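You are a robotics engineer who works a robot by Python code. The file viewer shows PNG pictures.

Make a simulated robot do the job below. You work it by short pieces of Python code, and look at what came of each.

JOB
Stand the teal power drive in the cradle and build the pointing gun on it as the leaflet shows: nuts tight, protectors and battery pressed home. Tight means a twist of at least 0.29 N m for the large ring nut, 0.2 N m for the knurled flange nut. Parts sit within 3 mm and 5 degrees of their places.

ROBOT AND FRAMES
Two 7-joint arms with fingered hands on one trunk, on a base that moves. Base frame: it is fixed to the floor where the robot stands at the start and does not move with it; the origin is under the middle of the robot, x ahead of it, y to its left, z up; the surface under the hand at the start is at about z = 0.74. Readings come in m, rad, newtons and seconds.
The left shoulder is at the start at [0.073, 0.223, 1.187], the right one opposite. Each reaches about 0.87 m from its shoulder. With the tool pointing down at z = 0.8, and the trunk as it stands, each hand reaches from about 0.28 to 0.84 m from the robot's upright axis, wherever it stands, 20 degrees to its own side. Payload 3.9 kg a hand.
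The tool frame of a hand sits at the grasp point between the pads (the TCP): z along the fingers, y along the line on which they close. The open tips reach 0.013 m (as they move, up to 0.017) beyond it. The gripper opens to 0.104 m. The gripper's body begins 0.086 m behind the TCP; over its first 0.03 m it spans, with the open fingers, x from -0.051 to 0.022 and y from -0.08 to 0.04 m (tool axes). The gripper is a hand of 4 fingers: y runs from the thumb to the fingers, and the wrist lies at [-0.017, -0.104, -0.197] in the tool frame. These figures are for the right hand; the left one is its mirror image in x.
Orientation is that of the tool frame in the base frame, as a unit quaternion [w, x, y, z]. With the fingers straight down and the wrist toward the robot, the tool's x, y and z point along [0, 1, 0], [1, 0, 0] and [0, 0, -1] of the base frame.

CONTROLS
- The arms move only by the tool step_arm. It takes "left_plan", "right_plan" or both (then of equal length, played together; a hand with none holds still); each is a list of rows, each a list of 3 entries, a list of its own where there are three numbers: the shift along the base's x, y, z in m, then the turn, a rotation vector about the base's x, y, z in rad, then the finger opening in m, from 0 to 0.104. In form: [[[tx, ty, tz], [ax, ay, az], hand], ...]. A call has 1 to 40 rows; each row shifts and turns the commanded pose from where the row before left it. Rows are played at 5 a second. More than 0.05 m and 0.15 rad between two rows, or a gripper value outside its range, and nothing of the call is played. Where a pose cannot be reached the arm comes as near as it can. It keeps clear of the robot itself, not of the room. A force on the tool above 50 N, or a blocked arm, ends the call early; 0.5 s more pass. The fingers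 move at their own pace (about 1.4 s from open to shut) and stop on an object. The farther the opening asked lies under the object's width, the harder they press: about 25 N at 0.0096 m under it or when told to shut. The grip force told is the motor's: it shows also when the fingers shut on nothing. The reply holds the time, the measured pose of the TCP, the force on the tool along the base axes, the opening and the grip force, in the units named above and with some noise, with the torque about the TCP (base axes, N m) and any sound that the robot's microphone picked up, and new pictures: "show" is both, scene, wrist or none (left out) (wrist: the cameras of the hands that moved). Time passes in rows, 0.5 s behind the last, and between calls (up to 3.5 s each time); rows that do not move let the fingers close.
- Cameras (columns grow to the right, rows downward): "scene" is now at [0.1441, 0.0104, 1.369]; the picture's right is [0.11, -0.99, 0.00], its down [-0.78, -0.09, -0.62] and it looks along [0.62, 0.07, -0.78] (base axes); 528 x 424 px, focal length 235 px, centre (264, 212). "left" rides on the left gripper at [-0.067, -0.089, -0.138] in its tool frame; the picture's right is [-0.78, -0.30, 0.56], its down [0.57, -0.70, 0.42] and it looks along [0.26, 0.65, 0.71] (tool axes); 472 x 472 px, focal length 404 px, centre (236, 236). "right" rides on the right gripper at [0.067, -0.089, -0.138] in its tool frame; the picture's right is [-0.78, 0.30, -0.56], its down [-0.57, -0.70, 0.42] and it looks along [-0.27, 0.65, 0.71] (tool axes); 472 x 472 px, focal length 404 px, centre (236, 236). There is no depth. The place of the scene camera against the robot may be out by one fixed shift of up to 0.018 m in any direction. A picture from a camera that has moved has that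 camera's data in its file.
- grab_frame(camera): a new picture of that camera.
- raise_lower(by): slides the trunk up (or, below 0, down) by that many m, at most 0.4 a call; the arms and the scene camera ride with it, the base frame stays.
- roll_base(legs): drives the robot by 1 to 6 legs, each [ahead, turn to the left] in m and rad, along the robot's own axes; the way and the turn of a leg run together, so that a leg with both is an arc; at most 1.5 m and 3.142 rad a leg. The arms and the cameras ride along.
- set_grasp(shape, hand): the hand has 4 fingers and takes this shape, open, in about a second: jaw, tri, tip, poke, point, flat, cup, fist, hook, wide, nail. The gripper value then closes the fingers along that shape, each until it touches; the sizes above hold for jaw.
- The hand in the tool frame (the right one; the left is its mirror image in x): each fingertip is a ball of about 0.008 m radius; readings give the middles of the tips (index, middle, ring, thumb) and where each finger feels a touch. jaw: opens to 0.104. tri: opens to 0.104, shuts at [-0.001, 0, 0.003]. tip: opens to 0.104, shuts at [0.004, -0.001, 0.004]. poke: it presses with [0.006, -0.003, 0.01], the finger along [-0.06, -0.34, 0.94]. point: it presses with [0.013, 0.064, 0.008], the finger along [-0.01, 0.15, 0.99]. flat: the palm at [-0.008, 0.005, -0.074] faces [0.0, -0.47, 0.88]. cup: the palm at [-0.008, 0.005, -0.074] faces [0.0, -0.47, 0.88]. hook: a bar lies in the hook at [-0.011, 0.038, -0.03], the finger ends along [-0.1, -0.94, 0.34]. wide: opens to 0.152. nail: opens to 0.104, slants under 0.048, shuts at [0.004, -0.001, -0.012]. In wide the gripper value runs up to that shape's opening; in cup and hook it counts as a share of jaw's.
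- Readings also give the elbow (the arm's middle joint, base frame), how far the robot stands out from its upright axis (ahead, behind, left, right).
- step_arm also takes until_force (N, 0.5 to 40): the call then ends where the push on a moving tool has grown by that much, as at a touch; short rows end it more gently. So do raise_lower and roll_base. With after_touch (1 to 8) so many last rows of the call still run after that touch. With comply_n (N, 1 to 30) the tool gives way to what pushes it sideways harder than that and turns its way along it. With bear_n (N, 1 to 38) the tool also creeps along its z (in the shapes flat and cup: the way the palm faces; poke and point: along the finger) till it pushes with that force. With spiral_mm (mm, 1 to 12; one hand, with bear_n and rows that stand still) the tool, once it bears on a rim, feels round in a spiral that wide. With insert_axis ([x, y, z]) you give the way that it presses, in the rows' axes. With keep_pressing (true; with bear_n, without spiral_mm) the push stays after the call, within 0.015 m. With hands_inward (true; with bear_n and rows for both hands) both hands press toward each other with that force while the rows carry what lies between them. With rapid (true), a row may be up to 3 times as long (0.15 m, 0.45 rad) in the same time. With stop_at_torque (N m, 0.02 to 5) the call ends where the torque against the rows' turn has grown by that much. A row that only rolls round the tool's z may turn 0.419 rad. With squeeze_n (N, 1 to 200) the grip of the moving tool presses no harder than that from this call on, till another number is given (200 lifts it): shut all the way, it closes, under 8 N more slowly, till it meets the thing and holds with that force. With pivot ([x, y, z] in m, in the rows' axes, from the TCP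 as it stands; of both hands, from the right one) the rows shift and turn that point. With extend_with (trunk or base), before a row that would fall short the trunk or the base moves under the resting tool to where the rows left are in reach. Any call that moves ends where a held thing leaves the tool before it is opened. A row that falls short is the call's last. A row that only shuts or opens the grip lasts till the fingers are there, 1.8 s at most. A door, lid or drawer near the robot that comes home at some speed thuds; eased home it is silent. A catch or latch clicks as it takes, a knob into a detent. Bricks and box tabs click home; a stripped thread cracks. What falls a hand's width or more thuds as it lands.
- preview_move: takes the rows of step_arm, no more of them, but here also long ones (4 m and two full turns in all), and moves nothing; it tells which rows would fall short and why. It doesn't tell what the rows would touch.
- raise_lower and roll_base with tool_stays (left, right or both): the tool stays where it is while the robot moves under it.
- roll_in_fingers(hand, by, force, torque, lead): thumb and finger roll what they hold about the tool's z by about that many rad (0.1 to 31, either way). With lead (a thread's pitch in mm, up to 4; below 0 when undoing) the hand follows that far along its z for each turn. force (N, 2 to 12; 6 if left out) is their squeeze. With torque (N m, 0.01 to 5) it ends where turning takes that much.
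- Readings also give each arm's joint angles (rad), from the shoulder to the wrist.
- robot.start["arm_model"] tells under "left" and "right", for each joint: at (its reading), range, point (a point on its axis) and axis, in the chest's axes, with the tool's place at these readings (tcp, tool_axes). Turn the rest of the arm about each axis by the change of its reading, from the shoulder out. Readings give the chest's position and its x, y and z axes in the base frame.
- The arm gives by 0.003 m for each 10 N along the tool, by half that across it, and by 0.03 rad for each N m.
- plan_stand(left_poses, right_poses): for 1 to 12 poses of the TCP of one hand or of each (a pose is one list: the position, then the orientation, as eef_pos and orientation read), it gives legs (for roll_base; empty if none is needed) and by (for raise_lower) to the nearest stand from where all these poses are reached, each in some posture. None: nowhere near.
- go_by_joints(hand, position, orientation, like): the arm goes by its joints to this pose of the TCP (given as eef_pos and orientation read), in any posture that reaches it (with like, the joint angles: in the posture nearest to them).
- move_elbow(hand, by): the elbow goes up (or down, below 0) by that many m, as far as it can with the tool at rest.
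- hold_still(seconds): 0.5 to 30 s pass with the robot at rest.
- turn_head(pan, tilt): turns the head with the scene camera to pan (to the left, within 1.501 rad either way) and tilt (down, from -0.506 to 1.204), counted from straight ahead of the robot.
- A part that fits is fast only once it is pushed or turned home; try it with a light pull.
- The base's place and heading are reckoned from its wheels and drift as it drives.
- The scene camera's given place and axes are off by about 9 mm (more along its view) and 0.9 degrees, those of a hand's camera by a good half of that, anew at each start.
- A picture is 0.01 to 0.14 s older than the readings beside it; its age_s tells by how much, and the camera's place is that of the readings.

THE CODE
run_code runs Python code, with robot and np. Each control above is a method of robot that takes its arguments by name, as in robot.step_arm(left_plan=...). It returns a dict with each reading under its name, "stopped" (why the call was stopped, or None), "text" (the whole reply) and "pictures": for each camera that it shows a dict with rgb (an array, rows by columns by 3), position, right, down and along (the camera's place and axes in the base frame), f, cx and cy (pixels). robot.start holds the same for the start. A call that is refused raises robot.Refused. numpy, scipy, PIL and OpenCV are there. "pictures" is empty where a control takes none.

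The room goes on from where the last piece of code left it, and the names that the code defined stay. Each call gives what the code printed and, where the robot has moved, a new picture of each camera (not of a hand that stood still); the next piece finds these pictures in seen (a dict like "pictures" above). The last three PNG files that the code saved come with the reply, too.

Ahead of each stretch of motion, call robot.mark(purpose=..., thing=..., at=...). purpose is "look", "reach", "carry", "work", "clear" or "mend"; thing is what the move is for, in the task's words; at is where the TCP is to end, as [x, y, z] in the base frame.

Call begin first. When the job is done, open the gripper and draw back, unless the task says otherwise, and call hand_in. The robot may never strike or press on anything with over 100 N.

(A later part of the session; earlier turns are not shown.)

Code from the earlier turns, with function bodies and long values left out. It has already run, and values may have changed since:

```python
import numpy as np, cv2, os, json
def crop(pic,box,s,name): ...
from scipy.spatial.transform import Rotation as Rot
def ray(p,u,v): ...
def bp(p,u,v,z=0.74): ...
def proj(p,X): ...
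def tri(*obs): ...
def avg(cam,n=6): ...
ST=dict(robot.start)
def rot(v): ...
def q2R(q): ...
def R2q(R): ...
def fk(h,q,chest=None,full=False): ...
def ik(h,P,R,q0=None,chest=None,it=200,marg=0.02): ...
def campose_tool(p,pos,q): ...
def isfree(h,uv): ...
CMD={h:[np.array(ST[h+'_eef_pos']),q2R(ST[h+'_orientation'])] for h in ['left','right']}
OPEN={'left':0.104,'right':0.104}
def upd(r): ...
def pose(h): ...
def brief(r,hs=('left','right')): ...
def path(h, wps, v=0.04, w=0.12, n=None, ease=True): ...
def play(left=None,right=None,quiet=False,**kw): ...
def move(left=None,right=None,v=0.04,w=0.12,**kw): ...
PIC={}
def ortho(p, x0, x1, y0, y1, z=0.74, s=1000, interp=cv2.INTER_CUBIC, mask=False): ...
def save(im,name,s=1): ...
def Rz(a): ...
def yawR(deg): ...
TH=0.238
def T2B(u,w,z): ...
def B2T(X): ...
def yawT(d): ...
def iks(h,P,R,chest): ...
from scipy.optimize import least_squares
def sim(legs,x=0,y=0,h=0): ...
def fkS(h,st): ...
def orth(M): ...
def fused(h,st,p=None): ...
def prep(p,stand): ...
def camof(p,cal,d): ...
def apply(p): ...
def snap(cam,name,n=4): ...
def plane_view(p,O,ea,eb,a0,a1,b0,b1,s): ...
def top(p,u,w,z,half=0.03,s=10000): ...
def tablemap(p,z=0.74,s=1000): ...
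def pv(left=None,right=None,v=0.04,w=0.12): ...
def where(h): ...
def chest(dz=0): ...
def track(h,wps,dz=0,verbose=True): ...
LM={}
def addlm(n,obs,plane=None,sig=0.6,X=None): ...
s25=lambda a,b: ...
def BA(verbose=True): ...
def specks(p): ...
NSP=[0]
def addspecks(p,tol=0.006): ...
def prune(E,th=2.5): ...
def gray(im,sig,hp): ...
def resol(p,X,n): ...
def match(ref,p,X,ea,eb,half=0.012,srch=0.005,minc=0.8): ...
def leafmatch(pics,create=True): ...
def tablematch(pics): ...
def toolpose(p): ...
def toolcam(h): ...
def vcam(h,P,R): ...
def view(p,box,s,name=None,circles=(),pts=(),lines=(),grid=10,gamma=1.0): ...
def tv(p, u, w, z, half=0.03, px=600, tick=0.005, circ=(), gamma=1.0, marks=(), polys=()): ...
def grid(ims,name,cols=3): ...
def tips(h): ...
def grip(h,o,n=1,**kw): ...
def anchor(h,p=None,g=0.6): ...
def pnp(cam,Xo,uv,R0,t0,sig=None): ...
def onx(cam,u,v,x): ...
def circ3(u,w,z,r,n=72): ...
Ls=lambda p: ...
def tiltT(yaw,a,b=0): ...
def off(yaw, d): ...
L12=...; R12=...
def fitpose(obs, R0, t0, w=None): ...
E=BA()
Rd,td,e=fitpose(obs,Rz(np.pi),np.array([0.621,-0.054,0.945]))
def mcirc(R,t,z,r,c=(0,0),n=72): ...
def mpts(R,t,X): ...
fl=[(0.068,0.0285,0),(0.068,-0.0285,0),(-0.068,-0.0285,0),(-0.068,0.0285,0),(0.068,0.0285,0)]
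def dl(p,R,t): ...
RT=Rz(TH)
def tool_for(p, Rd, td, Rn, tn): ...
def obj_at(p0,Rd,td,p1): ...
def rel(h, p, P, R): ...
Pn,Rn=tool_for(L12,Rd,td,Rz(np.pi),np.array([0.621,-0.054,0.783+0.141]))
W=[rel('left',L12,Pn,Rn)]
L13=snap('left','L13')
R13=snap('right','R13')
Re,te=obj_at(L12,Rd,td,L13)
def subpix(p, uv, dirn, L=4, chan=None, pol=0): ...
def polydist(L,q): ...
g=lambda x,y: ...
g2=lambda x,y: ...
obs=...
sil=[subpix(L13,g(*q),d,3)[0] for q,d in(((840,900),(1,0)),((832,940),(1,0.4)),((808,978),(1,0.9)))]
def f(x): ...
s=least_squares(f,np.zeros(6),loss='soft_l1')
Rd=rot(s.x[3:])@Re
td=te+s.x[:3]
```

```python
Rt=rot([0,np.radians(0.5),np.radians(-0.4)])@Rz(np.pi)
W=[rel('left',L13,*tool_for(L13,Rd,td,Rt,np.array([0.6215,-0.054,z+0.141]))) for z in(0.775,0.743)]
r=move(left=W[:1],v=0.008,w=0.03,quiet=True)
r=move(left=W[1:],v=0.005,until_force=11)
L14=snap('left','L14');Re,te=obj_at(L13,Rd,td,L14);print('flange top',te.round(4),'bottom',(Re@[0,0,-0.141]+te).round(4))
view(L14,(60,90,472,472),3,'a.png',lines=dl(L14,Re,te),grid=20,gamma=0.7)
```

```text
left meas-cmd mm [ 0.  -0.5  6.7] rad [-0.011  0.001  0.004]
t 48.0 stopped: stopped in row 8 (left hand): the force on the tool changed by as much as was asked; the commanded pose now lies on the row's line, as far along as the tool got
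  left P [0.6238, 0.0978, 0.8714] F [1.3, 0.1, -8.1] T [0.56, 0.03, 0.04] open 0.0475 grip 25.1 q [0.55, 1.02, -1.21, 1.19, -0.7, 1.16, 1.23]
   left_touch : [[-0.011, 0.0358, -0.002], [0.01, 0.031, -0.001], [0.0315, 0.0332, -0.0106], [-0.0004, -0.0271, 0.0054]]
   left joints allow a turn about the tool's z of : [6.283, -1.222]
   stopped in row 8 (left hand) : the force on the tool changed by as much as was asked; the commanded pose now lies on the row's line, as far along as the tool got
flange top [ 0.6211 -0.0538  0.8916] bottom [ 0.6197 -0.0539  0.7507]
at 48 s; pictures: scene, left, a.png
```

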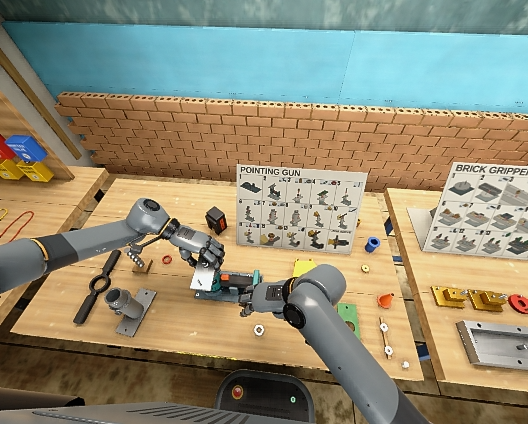

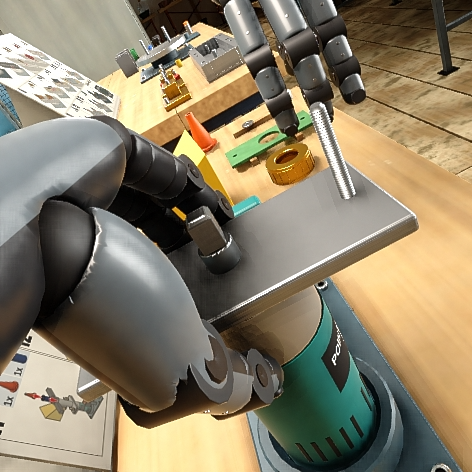

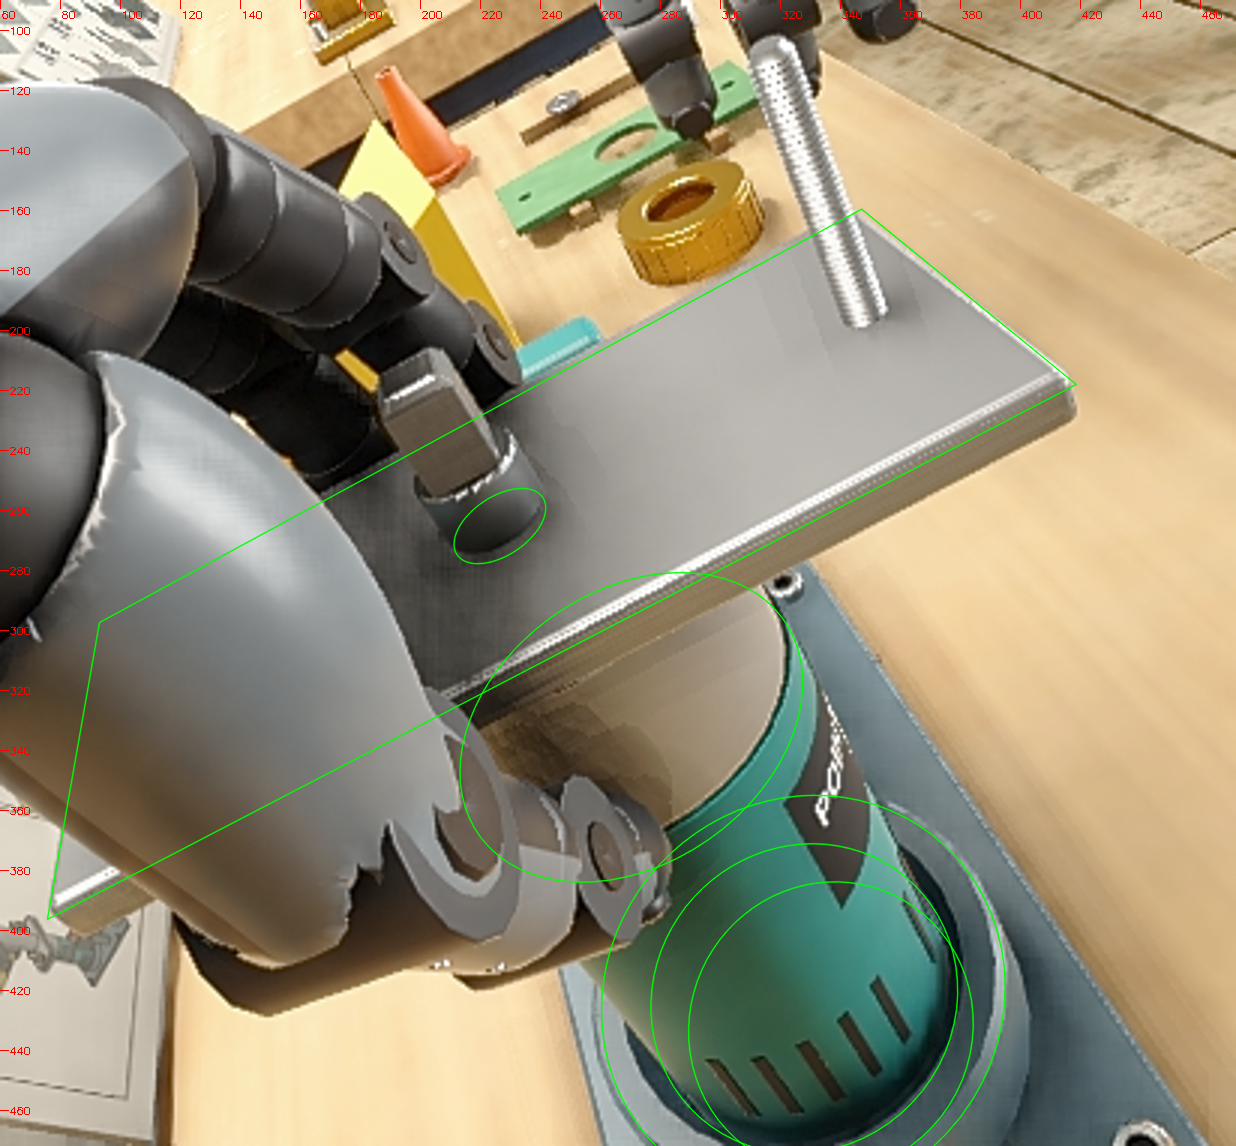

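```python
r=play(left=[[[0,0,-0.0015],[0,0,0],0.0]]*2+[[[0,0,0],[0,0,0],0.0]])
robot.mark(purpose='clear',thing='power drive',at=T2B(0.68,0.11,0.96).tolist())
r=grip('left',0.098);anchor('left',None,0.7)
P=B2T(CMD['left'][0])
W=[(T2B(P[0],P[1]+0.012,P[2]+0.05),CMD['left'][1]),(T2B(P[0]+0.01,P[1]+0.05,0.975),tiltT(-92,-15)),(T2B(0.68,0.11,0.96),yawT(-105))]
track('left',W);r=move(left=W,v=0.035)
L15=snap('left','L15');S15=snap('scene','S15')
view(L15,(0,0,472,472),2.5,'a.png',grid=20)
```

```text
left meas-cmd mm [0.3 0.  2.6] rad [-0.002 -0.002  0.001]
t 48.7 stopped: None
  left P [0.6241, 0.0978, 0.871] F [2.1, 0.9, -3.8] T [0.54, 0.08, 0.0] open 0.0475 grip 25.4 q [0.55, 1.02, -1.21, 1.18, -0.7, 1.16, 1.23]
   left_touch : [[-0.0109, 0.0345, -0.0006], [0.01, 0.0299, -0.002], [0.032, 0.0332, -0.0102], [-0.0012, -0.0271, 0.0047]]
   left joints allow a turn about the tool's z of : [6.283, -1.222]
left meas-cmd mm [1.4 0.  1.6] rad [0. 0. 0.]
t 52.1 stopped: None
  left P [0.6252, 0.0978, 0.87] F [-0.7, -0.3, -0.3] T [-0.01, 0.01, -0.02] open 0.0973 grip 0.0 q [0.55, 1.01, -1.21, 1.18, -0.7, 1.16, 1.23]
   left_mean force : [0.06, -0.04, -1.34]
   right_mean force : [0.0, 0.0, -0.02]
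   left joints allow a turn about the tool's z of : [6.283, -1.222]
left cmd T [ 0.6301 -0.0522  0.8695] est T [ 0.6305 -0.0523  0.87  ]
left worst 0.0 q [ 0.68  1.31 -1.13  1.19 -0.89  1.32  1.06]
left meas-cmd mm [-2.5 -0.1 -2. ] rad [-0.    -0.004  0.002]
t 54.2 stopped: None
  left P [0.6324, 0.2671, 0.958] F [0.0, 0.5, 0.6] T [0.0, -0.04, -0.01] open 0.0973 grip 0.0 q [0.66, 1.31, -1.12, 1.2, -0.89, 1.32, 1.06]
   left joints allow a turn about the tool's z of : [4.538, -1.396]
at 54 s; pictures: scene, left, a.png
```

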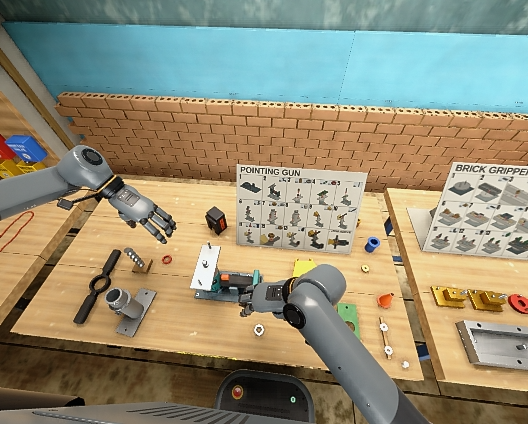

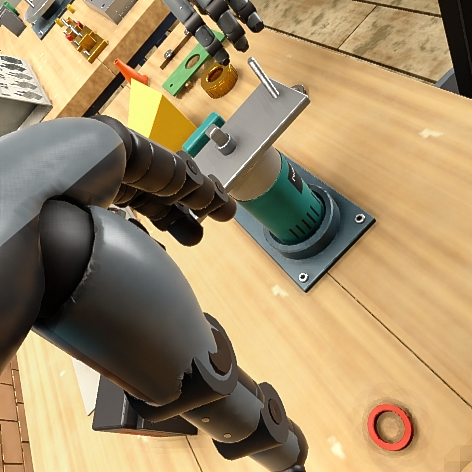

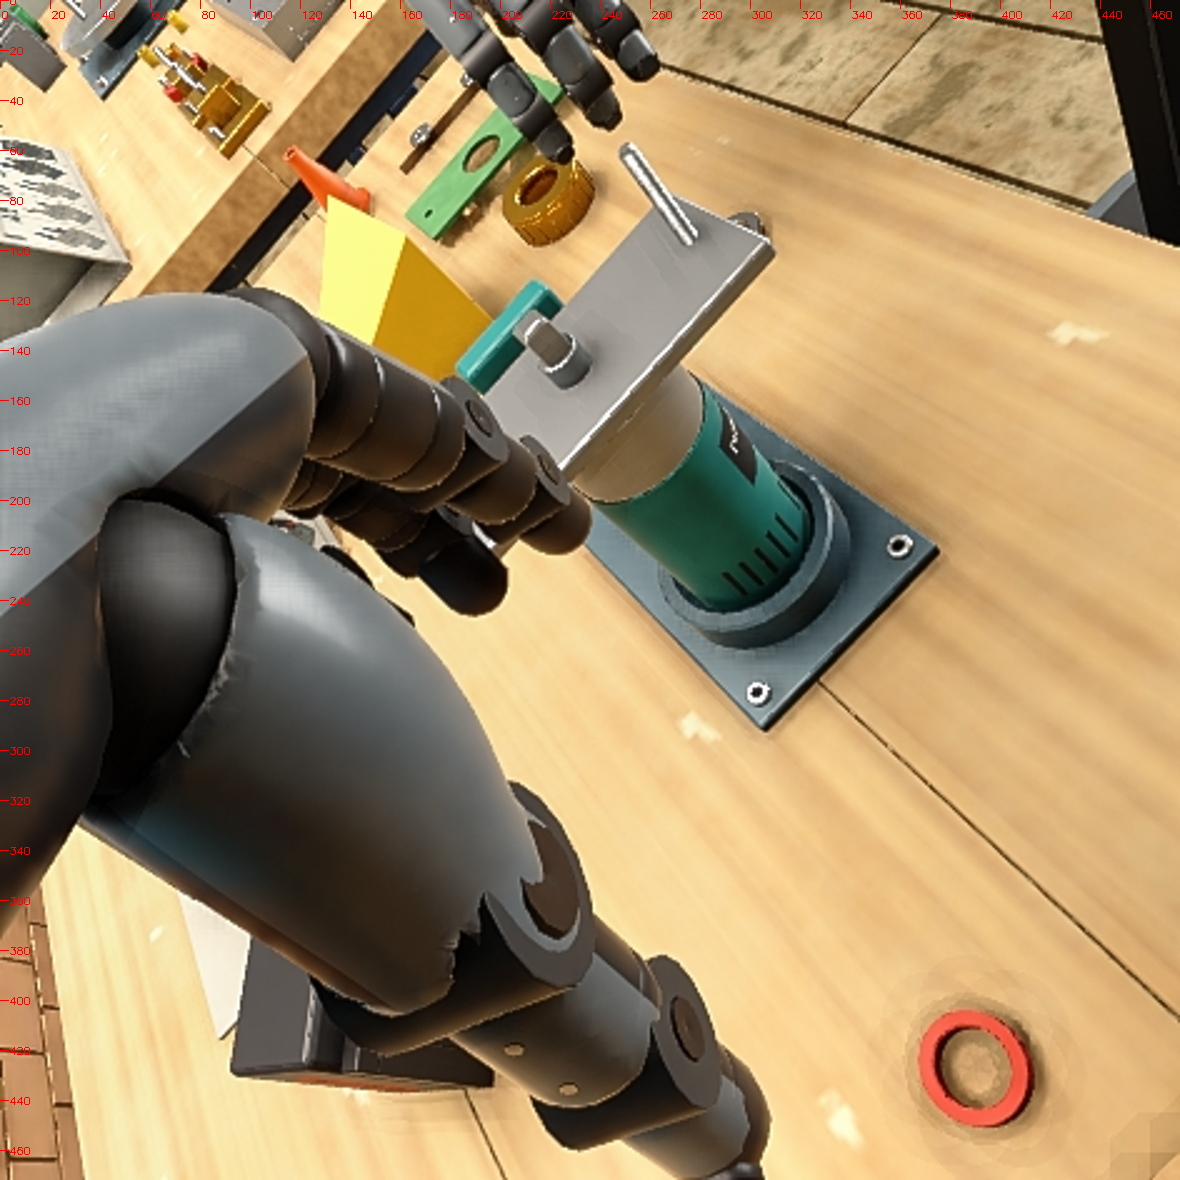

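```python
def nearspecks(p,tol=0.003):
    k=0
    for X,uv in specks(p):
        c=[(np.linalg.norm(d['X'][:2]-X[:2]),n) for n,d in LM.items() if d['plane']=='table']
        if min(c)[0]>0.01:
            NSP[0]+=1;addlm('sp%d'%NSP[0],{p['name']:uv},'table',0.5,X);k+=1
    return k
def refine(names,verbose=False):
    for n in names: nearspecks(PIC[n])
    k=tablematch(names);k2=leafmatch(names,False)
    E=BA(False);pr=prune(E);E=BA(verbose);print('matches',k,k2,'pruned',pr,{n:(sum(b==n for a,b,e in E),(PIC[n]['d']*1000).round(1).tolist()) for n in names})
addlm('scNL',dict(L15=(899/2.5,546/2.5)));addlm('scFL',dict(L15=(758/2.5,692/2.5)));addlm('gHF',dict(L15=(428/2.5,214/2.5)))
refine(['L15','L13','L14'],True)
def edgepts(p,c,z,r,L=3,n=48,chan=None,pol=0,arc=None,axis=None):
    out=[];c=np.array(c)
    for a in np.linspace(0,2*np.pi,n,endpoint=False):
        if arc is not None and (np.degrees(a)-arc[0])%360>(arc[1]-arc[0]): continue
        pt=lambda rr,aa:T2B(c[0]+rr*np.cos(aa),c[1]+rr*np.sin(aa),z)
        q=proj(p,pt(r,a));t=proj(p,pt(r,a+0.01))-q;nn=np.array([t[1],-t[0]])
        if nn@(proj(p,pt(r*1.05,a))-q)<0: nn=-nn
        if q.min()<3 or q[0]>p['rgb'].shape[1]-3 or q[1]>p['rgb'].shape[0]-3: continue
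        e,g=subpix(p,q,nn,L,chan,pol)
        if g>4: out.append(e)
    return out
def fitcirc(ps,c,z,r,freez=False,freer=True,L=3,arcs=None,**kw):
    x=np.array([c[0],c[1],z,r]);free=[0,1]+([2] if freez else [])+([3] if freer else [])
    for it in range(3):
        pts=[edgepts(p,x[:2],x[2],x[3],L if it==0 else min(L,2),arc=None if arcs is None else arcs[i],**kw) for i,p in enumerate(ps)]
        def f(y):
            xx=x.copy();xx[free]=y;o=[]
            for p,pp in zip(ps,pts):
                Lc=proj(p,circ3(*xx,n=120));o+=[polydist(Lc,q) for q in pp]
            return np.array(o)
        s=least_squares(f,x[free],loss='cauchy',f_scale=0.4,x_scale=0.001,diff_step=None);x[free]=s.x
    print('circle u,w,z,r',x.round(4),'n',len(s.fun),'med',np.median(np.abs(s.fun)).round(2));return x
grid([tv(L15,0.621,-0.054,0.892,0.08,600,0.01),tv(R13,0.5,-0.219,0.749,0.025,600),tv(L15,0.70,0.15,0.748,0.025,600)],'a.png')
R15=snap('right','R15')
b=fitcirc([R15],(0.4995,-0.219),0.749,0.0135);b2=fitcirc([R15],(0.4995,-0.219),0.749,0.007)
```

```text
obs 639 rms px 0.19 median 0.09 zt 0.7412 +- 0.001
left [ -0.5   2.7  -0.8  -6.6   2.7 -13.3] +- [1.  0.9 0.9 1.5 1.6 1.1]
right [  0.    1.3   4.  -10.7  -1.2   0.7] +- [0.8 1.  1.  1.7 1.6 1.2]
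scene [ 6.7  2.9  3.2 -4.2  0.3  2.8] +- [1.1 1.5 1.  1.5 1.2 0.9]
st0 [ 1.  -0.1  5.5]
pose noise rms mm/mrad [0.15 0.12 0.1  0.39 0.43 0.16]
matches 6 0 pruned 0 {'L15': (6, [0.0, 0.1, 0.0, -0.3, 0.0, 0.1]), 'L13': (2, [0.1, 0.0, -0.0, -0.1, 0.2, 0.1]), 'L14': (1, [0.0, 0.1, 0.0, -0.3, 0.1, 0.1])}
circle u,w,z,r [ 0.4992 -0.2194  0.749   0.0137] n 48 med 0.18
circle u,w,z,r [ 0.4989 -0.2195  0.749   0.0085] n 48 med 0.1
at 54 s; pictures: a.png
```

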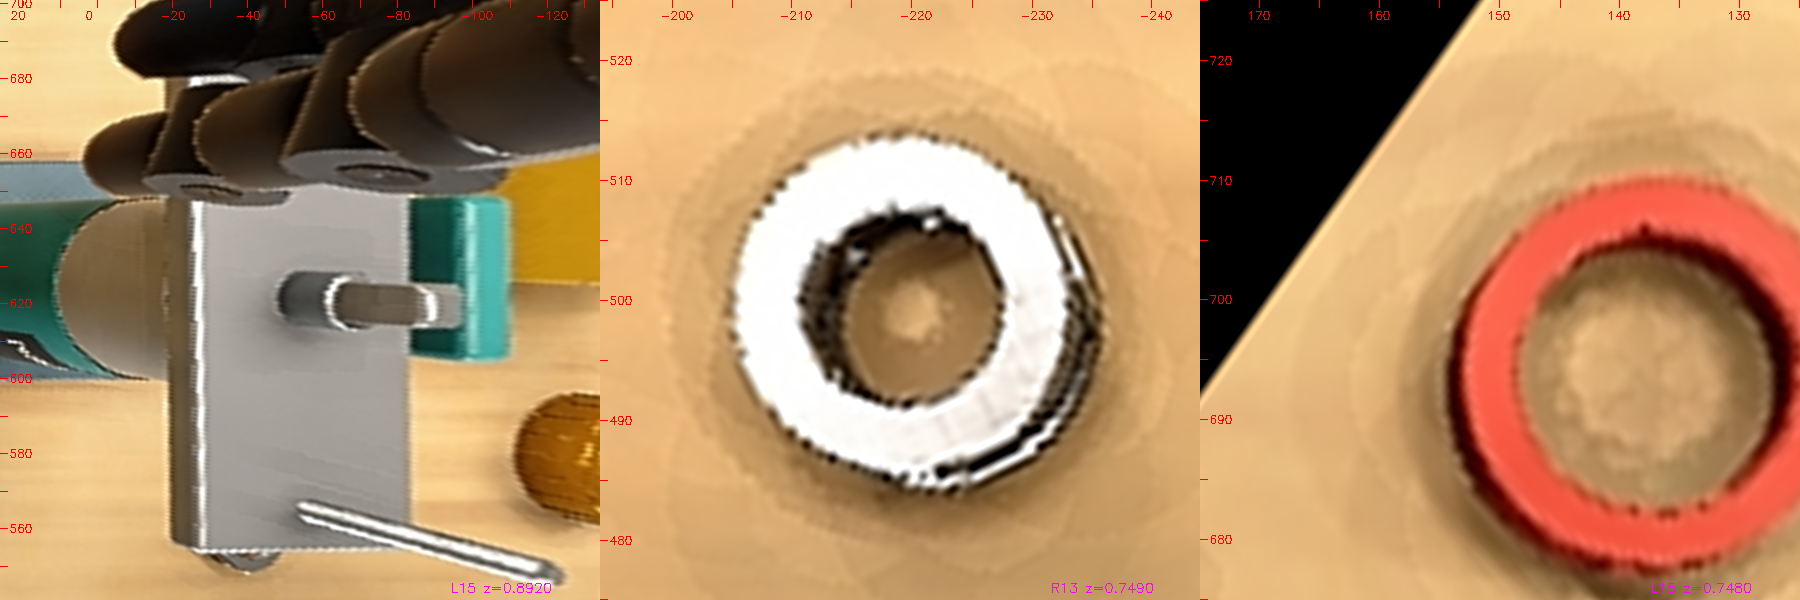

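```python
BEAR=np.array([0.4992,-0.2194])
robot.mark(purpose='reach',thing='thrust bearing',at=T2B(*BEAR,0.745).tolist())
r=upd(robot.set_grasp(shape='nail',hand='right'));OPEN['right']=0.104;print(r['right_fingertips'],r['right_opening'])
anchor('right',R15)
W=[(T2B(BEAR[0]+0.004,BEAR[1],0.775),yawT(90),0.04)]
track('right',W);r=move(right=W,v=0.025);print(r['right_fingertips'])
R16=snap('right','R16');anchor('right',R16);print(tips('right').round(4))
def tipcircles(h):
    t=toolcam(h);return [(*proj(t,x),0.0075*404.4/((np.array(x)-t['position'])@t['along'])) for x in ST[h+'_fingertips']]
view(R16,(100,150,400,450),4,'a.png',circles=tipcircles('right'),lines=[proj(R16,circ3(*BEAR,0.749,0.0137))],grid=20,gamma=0.7)
```

```text
[[0.0118, 0.0579, 0.0034], [-0.0104, -0.0033, -0.0418], [-0.0305, -0.0068, -0.0498], [-0.0002, -0.0604, 0.0006]] 0.0981
right cmd T [ 0.5136 -0.2398  0.8796] est T [ 0.5127 -0.2396  0.8794]
right worst 0.0 q [-0.13  0.27 -0.84  1.78  0.57 -1.05 -0.89]
right meas-cmd mm [-0.9  0.8 -1.2] rad [0.004 0.    0.001]
t 56.8 stopped: None
  right P [0.5398, -0.0938, 0.7738] F [0.0, 0.1, 0.1] T [0.02, -0.03, -0.02] open 0.0421 grip 4.5 q [-0.13, 0.27, -0.85, 1.78, 0.58, -1.04, -0.89]
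   right joints allow a turn about the tool's z of : [0.698, -3.84]
[[0.0098, 0.0266, -0.0123], [-0.0113, -0.0034, -0.0458], [-0.03, -0.0072, -0.0542], [0.0012, -0.028, -0.0126]]
right cmd T [ 0.5031 -0.2191  0.7745] est T [ 0.503  -0.2189  0.7741]
[[ 0.4926 -0.1919  0.7862]
 [ 0.5137 -0.222   0.8196]
 [ 0.5324 -0.2258  0.828 ]
 [ 0.5013 -0.2465  0.7863]]
at 57 s; pictures: scene, right, a.png
```

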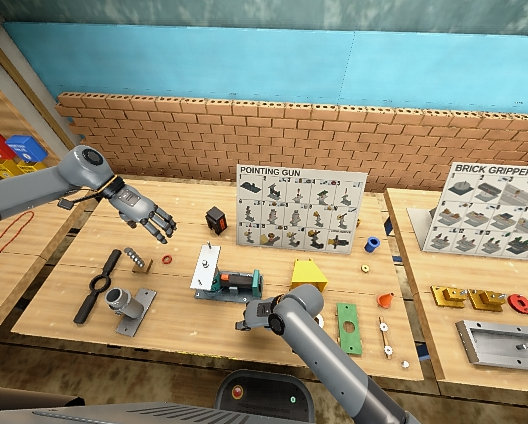

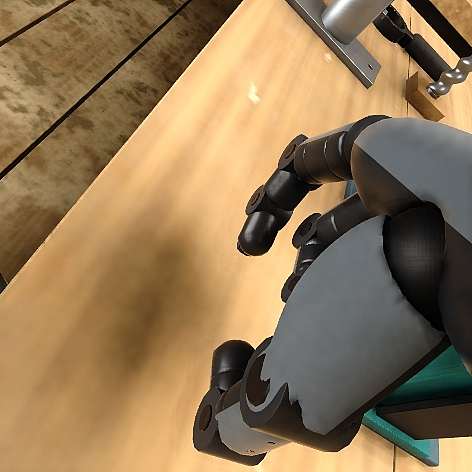

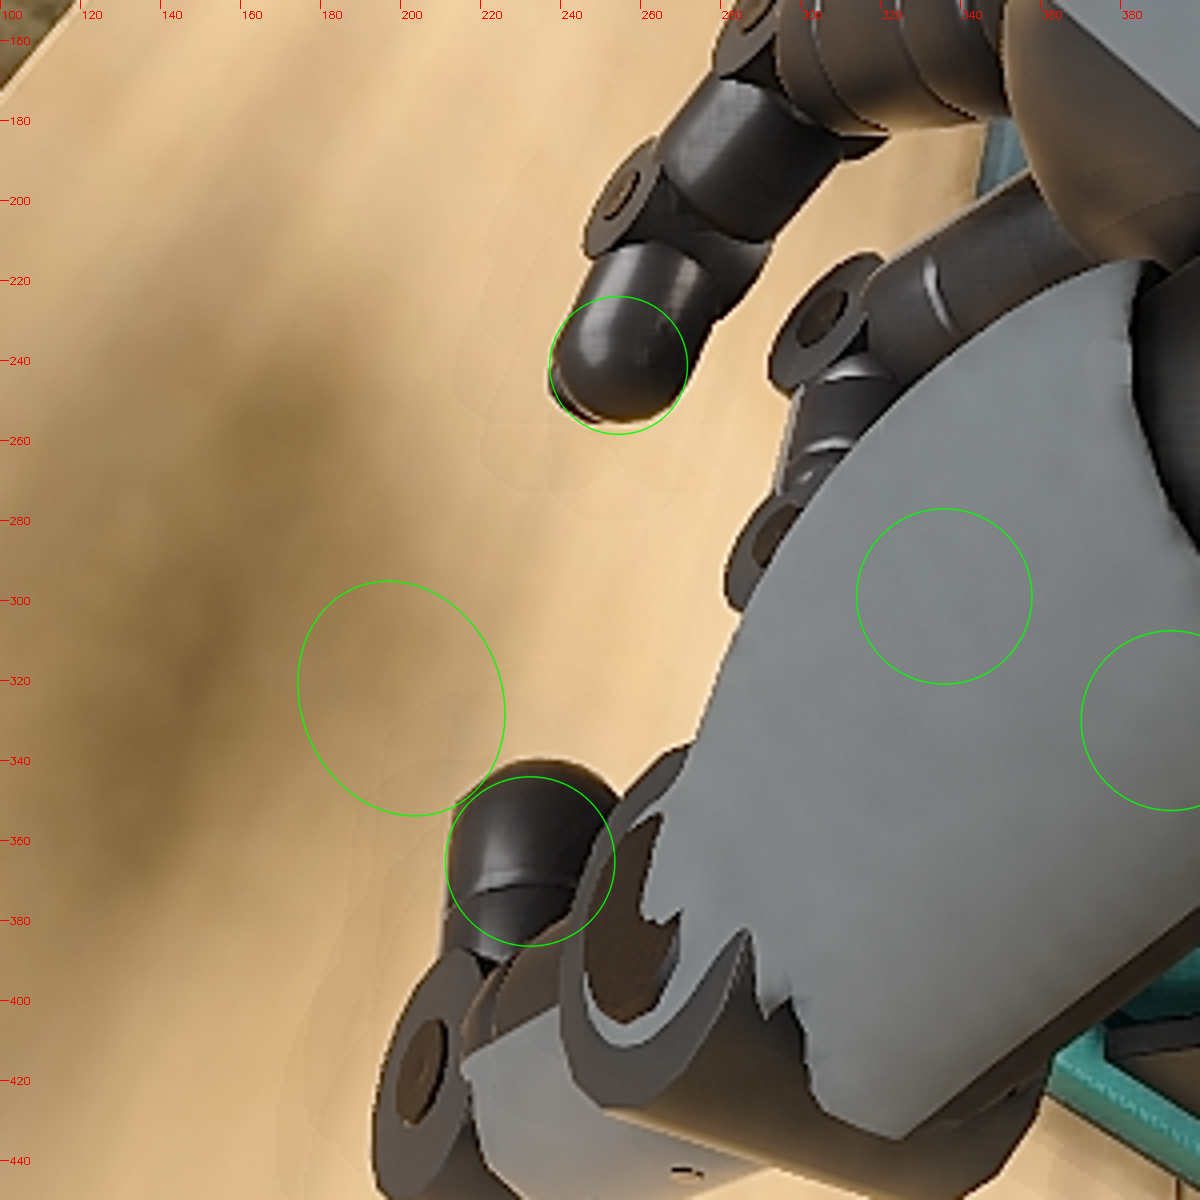

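```python
S16=snap('scene','S16');L16=snap('left','L16');R16b=snap('right','R16b')
print(B2T(R16['position']),B2T(R16['along']));print(r['text'][:1500])
grid([view(S16,(200,270,340,380),6.5,pts=[proj(S16,T2B(*BEAR,0.749))]),view(S15,(200,270,340,380),6.5,pts=[proj(S15,T2B(*BEAR,0.749))])],'a.png',2)
grid([view(R16b,(0,0,472,472),2,pts=[proj(R16b,LM[n]['X']) for n in('barH','scNR','bearT')],grid=50),view(L16,(200,0,400,200),4.5,pts=[proj(L16,T2B(*BEAR,0.749))],grid=50)],'b.png',2)
```

```text
[ 0.43797967 -0.30627547  0.90898619] [ 0.27026497  0.64314499 -0.71646449]
clock: 56.8
left_eef_pos: [0.6327, 0.2658, 0.9583]
left_orientation: [-0.003, 1.0, -0.011, 0.001]
left_contact_force: [-0.6, -0.3, 0.9]
left_wrist_torque: [0.03, -0.02, 0.0]
left_opening: 0.0973
left_gripper_force: 0.1
left_shape: jaw
left_fingertips: [[-0.0129, 0.0565, 0.003], [0.0107, 0.0568, 0.004], [0.035, 0.0574, 0.0003], [-0.0008, -0.057, 0.002]]
left_joint angles: [0.667, 1.312, -1.124, 1.206, -0.897, 1.316, 1.065]
left_elbow: [0.3387, 0.3167, 1.2863]
right_eef_pos: [0.5398, -0.0938, 0.7738]
right_orientation: [0.0, -0.119, 0.993, 0.002]
right_contact_force: [0.0, 0.1, 0.1]
right_wrist_torque: [0.02, -0.03, -0.02]
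right_opening: 0.0421
right_gripper_force: 4.5
right_shape: nail
right_fingertips: [[0.0098, 0.0266, -0.0123], [-0.0113, -0.0034, -0.0458], [-0.03, -0.0072, -0.0542], [0.0012, -0.028, -0.0126]]
right_joint angles: [-0.127, 0.267, -0.846, 1.782, 0.576, -1.045, -0.892]
right_elbow: [0.3691, -0.4563, 1.0527]
right joints allow a turn about the tool's z of: [0.698, -3.84]
trunk travel left (down, up): [-0.791, 0.149]
robot x, y, heading: [0.2568, -0.2024, 0.239]
stands out: [0.566, 0.235, 0.561, 0.348]
chest position: [0.2562, -0.2004, 1.3386]
chest axes: [[0.9722, 0.2342, -0.0002], [-0.2342, 0.9722, -0.0001], [0.0001, 0.0001, 1.0]]
head pan, tilt: [0.11, 0.902]
at 57 s; pictures: a.png, b.png
```

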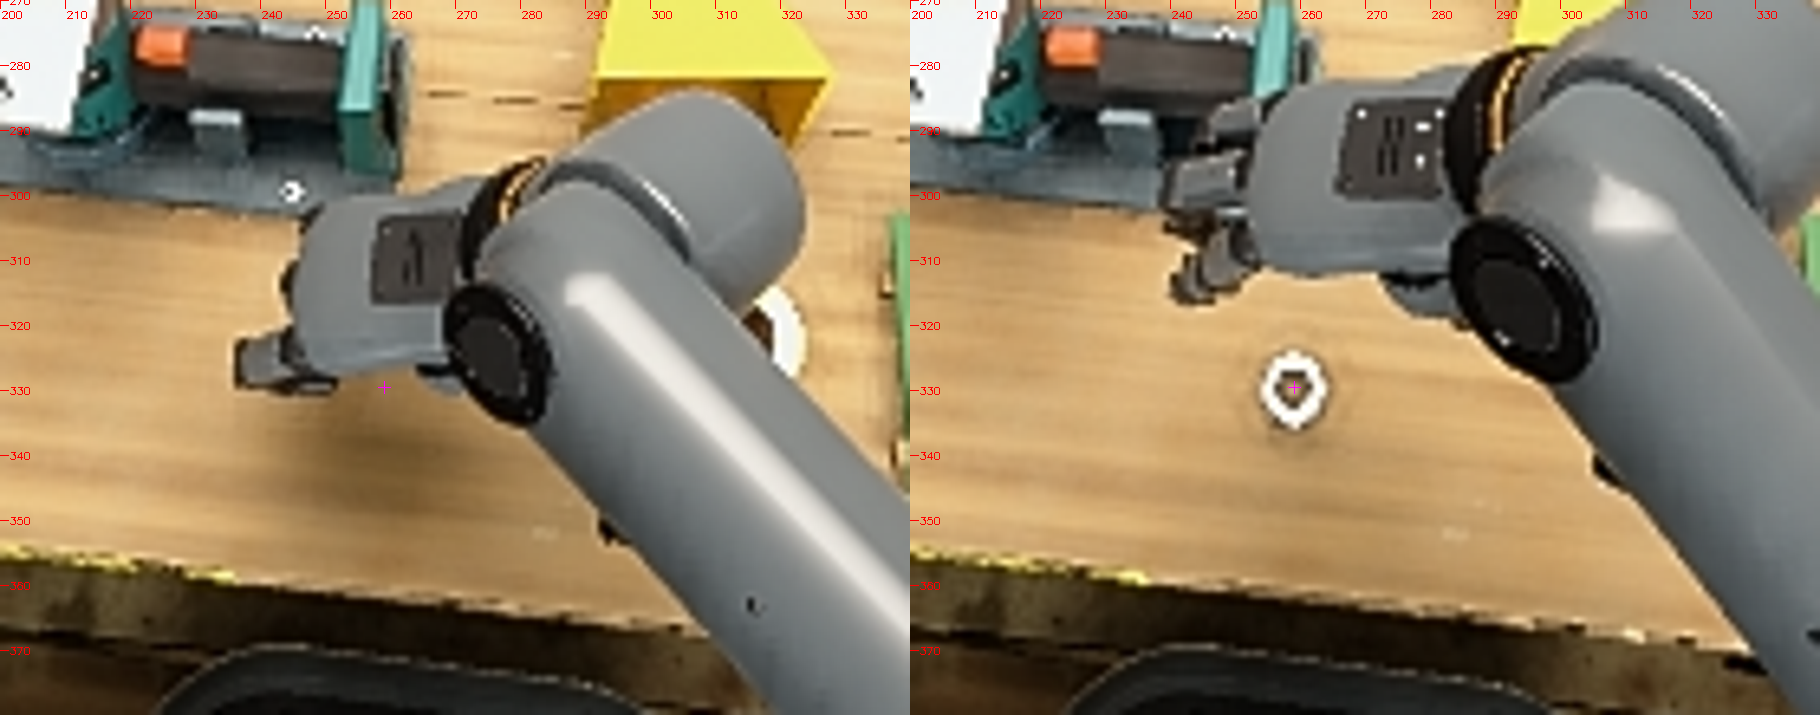

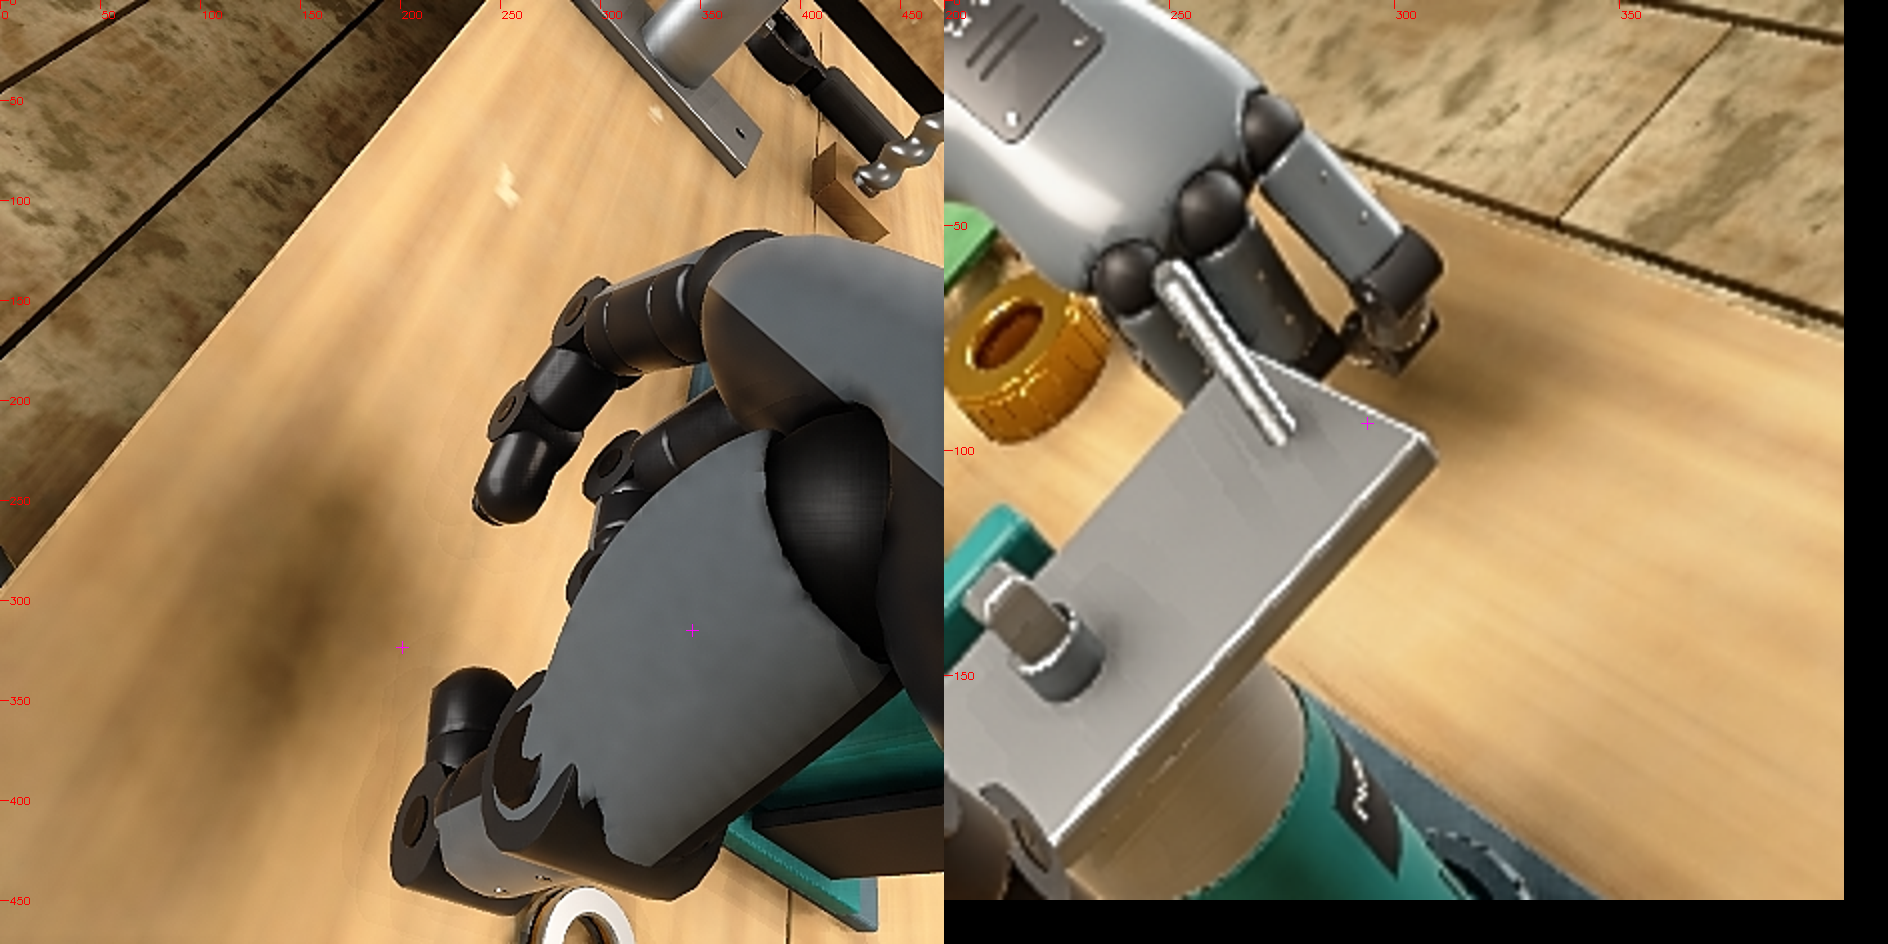

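```python
grid([view(R16,(200,380,400,472),4.5,grid=20),view(R16b,(200,380,400,472),4.5,grid=20),view(seen['right'] if 'right' in seen else R16,(200,380,400,472),4.5,grid=20)],'a.png',2)
print(B2T(bp(R16b,292,463,0.749)))
print(sorted(os.listdir('pics'))[-12:])
view(S16,(60,170,460,400),4,'b.png',grid=20)
```

```text
[ 0.56551792 -0.25380269  0.749     ]
['218_left.json', '218_left.png', '219_left.json', '219_left.png', '220_right.json', '220_right.png', '221_right.json', '221_right.png', '222_right.json', '222_right.png', '223_right.json', '223_right.png']
at 57 s; pictures: a.png, b.png
```

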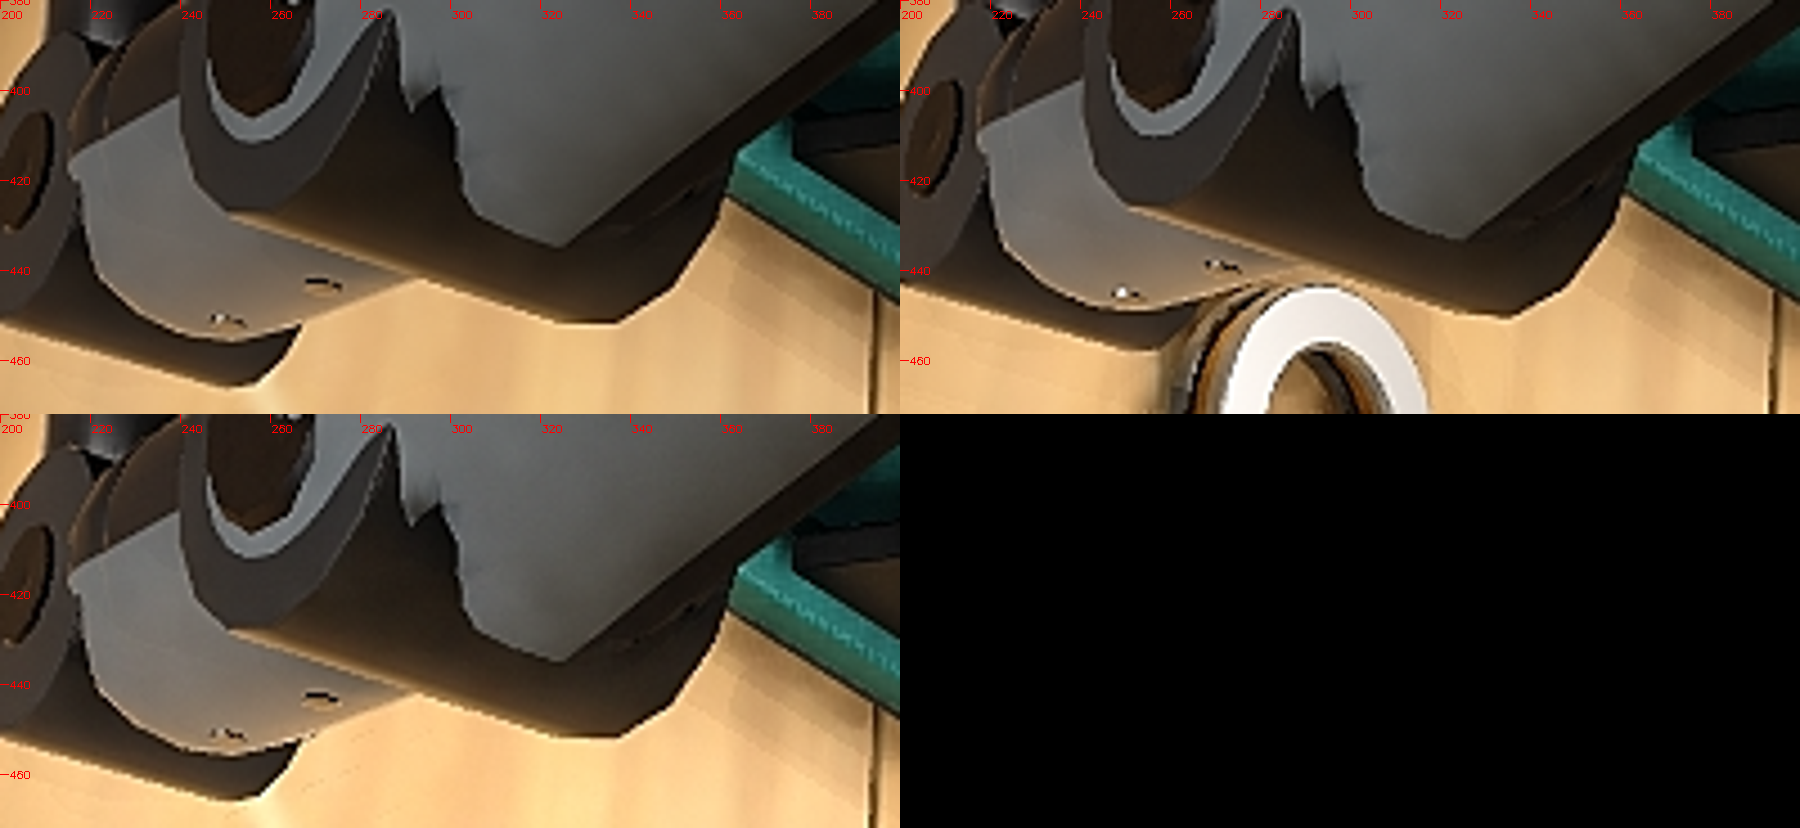

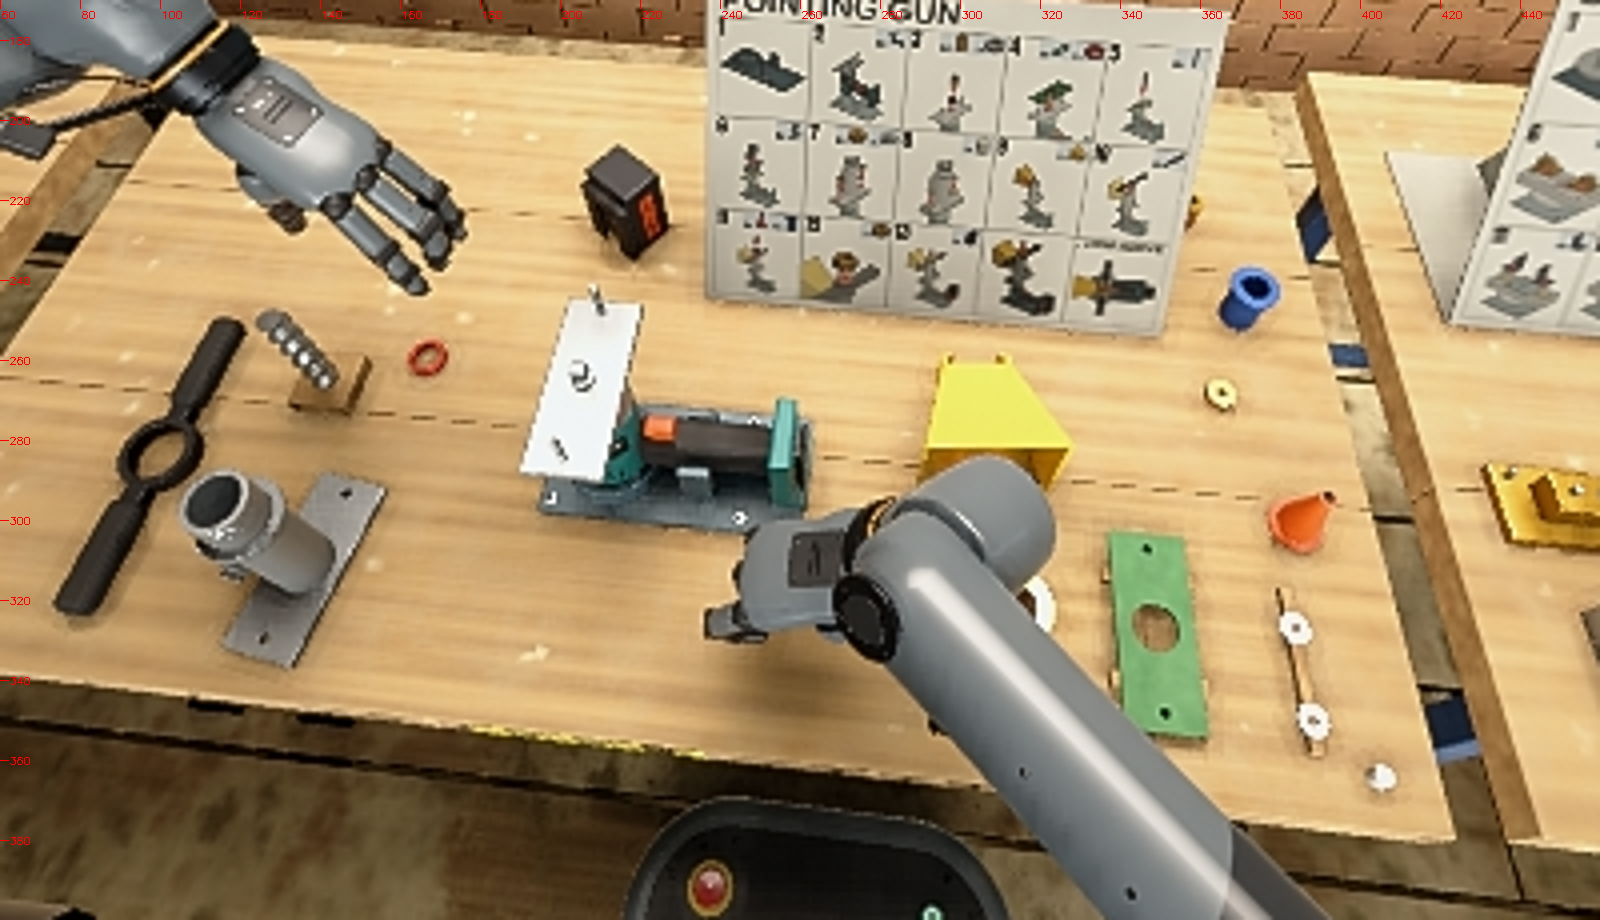

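```python
R17=snap('right','R17')
b=fitcirc([R17],(0.5665,-0.2555),0.749,0.0083,L=4,freer=False);b2=fitcirc([R17],b[:2],0.749,0.0137,L=2,freer=False)
grid([tv(R17,0.565,-0.254,0.749,0.03,600,circ=[(b[0],b[1],0.0083),(b2[0],b2[1],0.0137)]),tv(R16b,0.565,-0.254,0.749,0.03,600),tv(S16,0.6,-0.23,0.78,0.1,600,0.01)],'a.png')
print('foot',B2T(bp(R17,437,437,0.751)),B2T(bp(R17,362,420,0.751)))
```

```text
circle u,w,z,r [ 0.5654 -0.2548  0.749   0.0083] n 20 med 0.82
circle u,w,z,r [ 0.5651 -0.256   0.749   0.0137] n 24 med 0.6
foot [ 0.66694019 -0.19949447  0.751     ] [ 0.60403859 -0.21733234  0.751     ]
at 57 s; pictures: a.png
```

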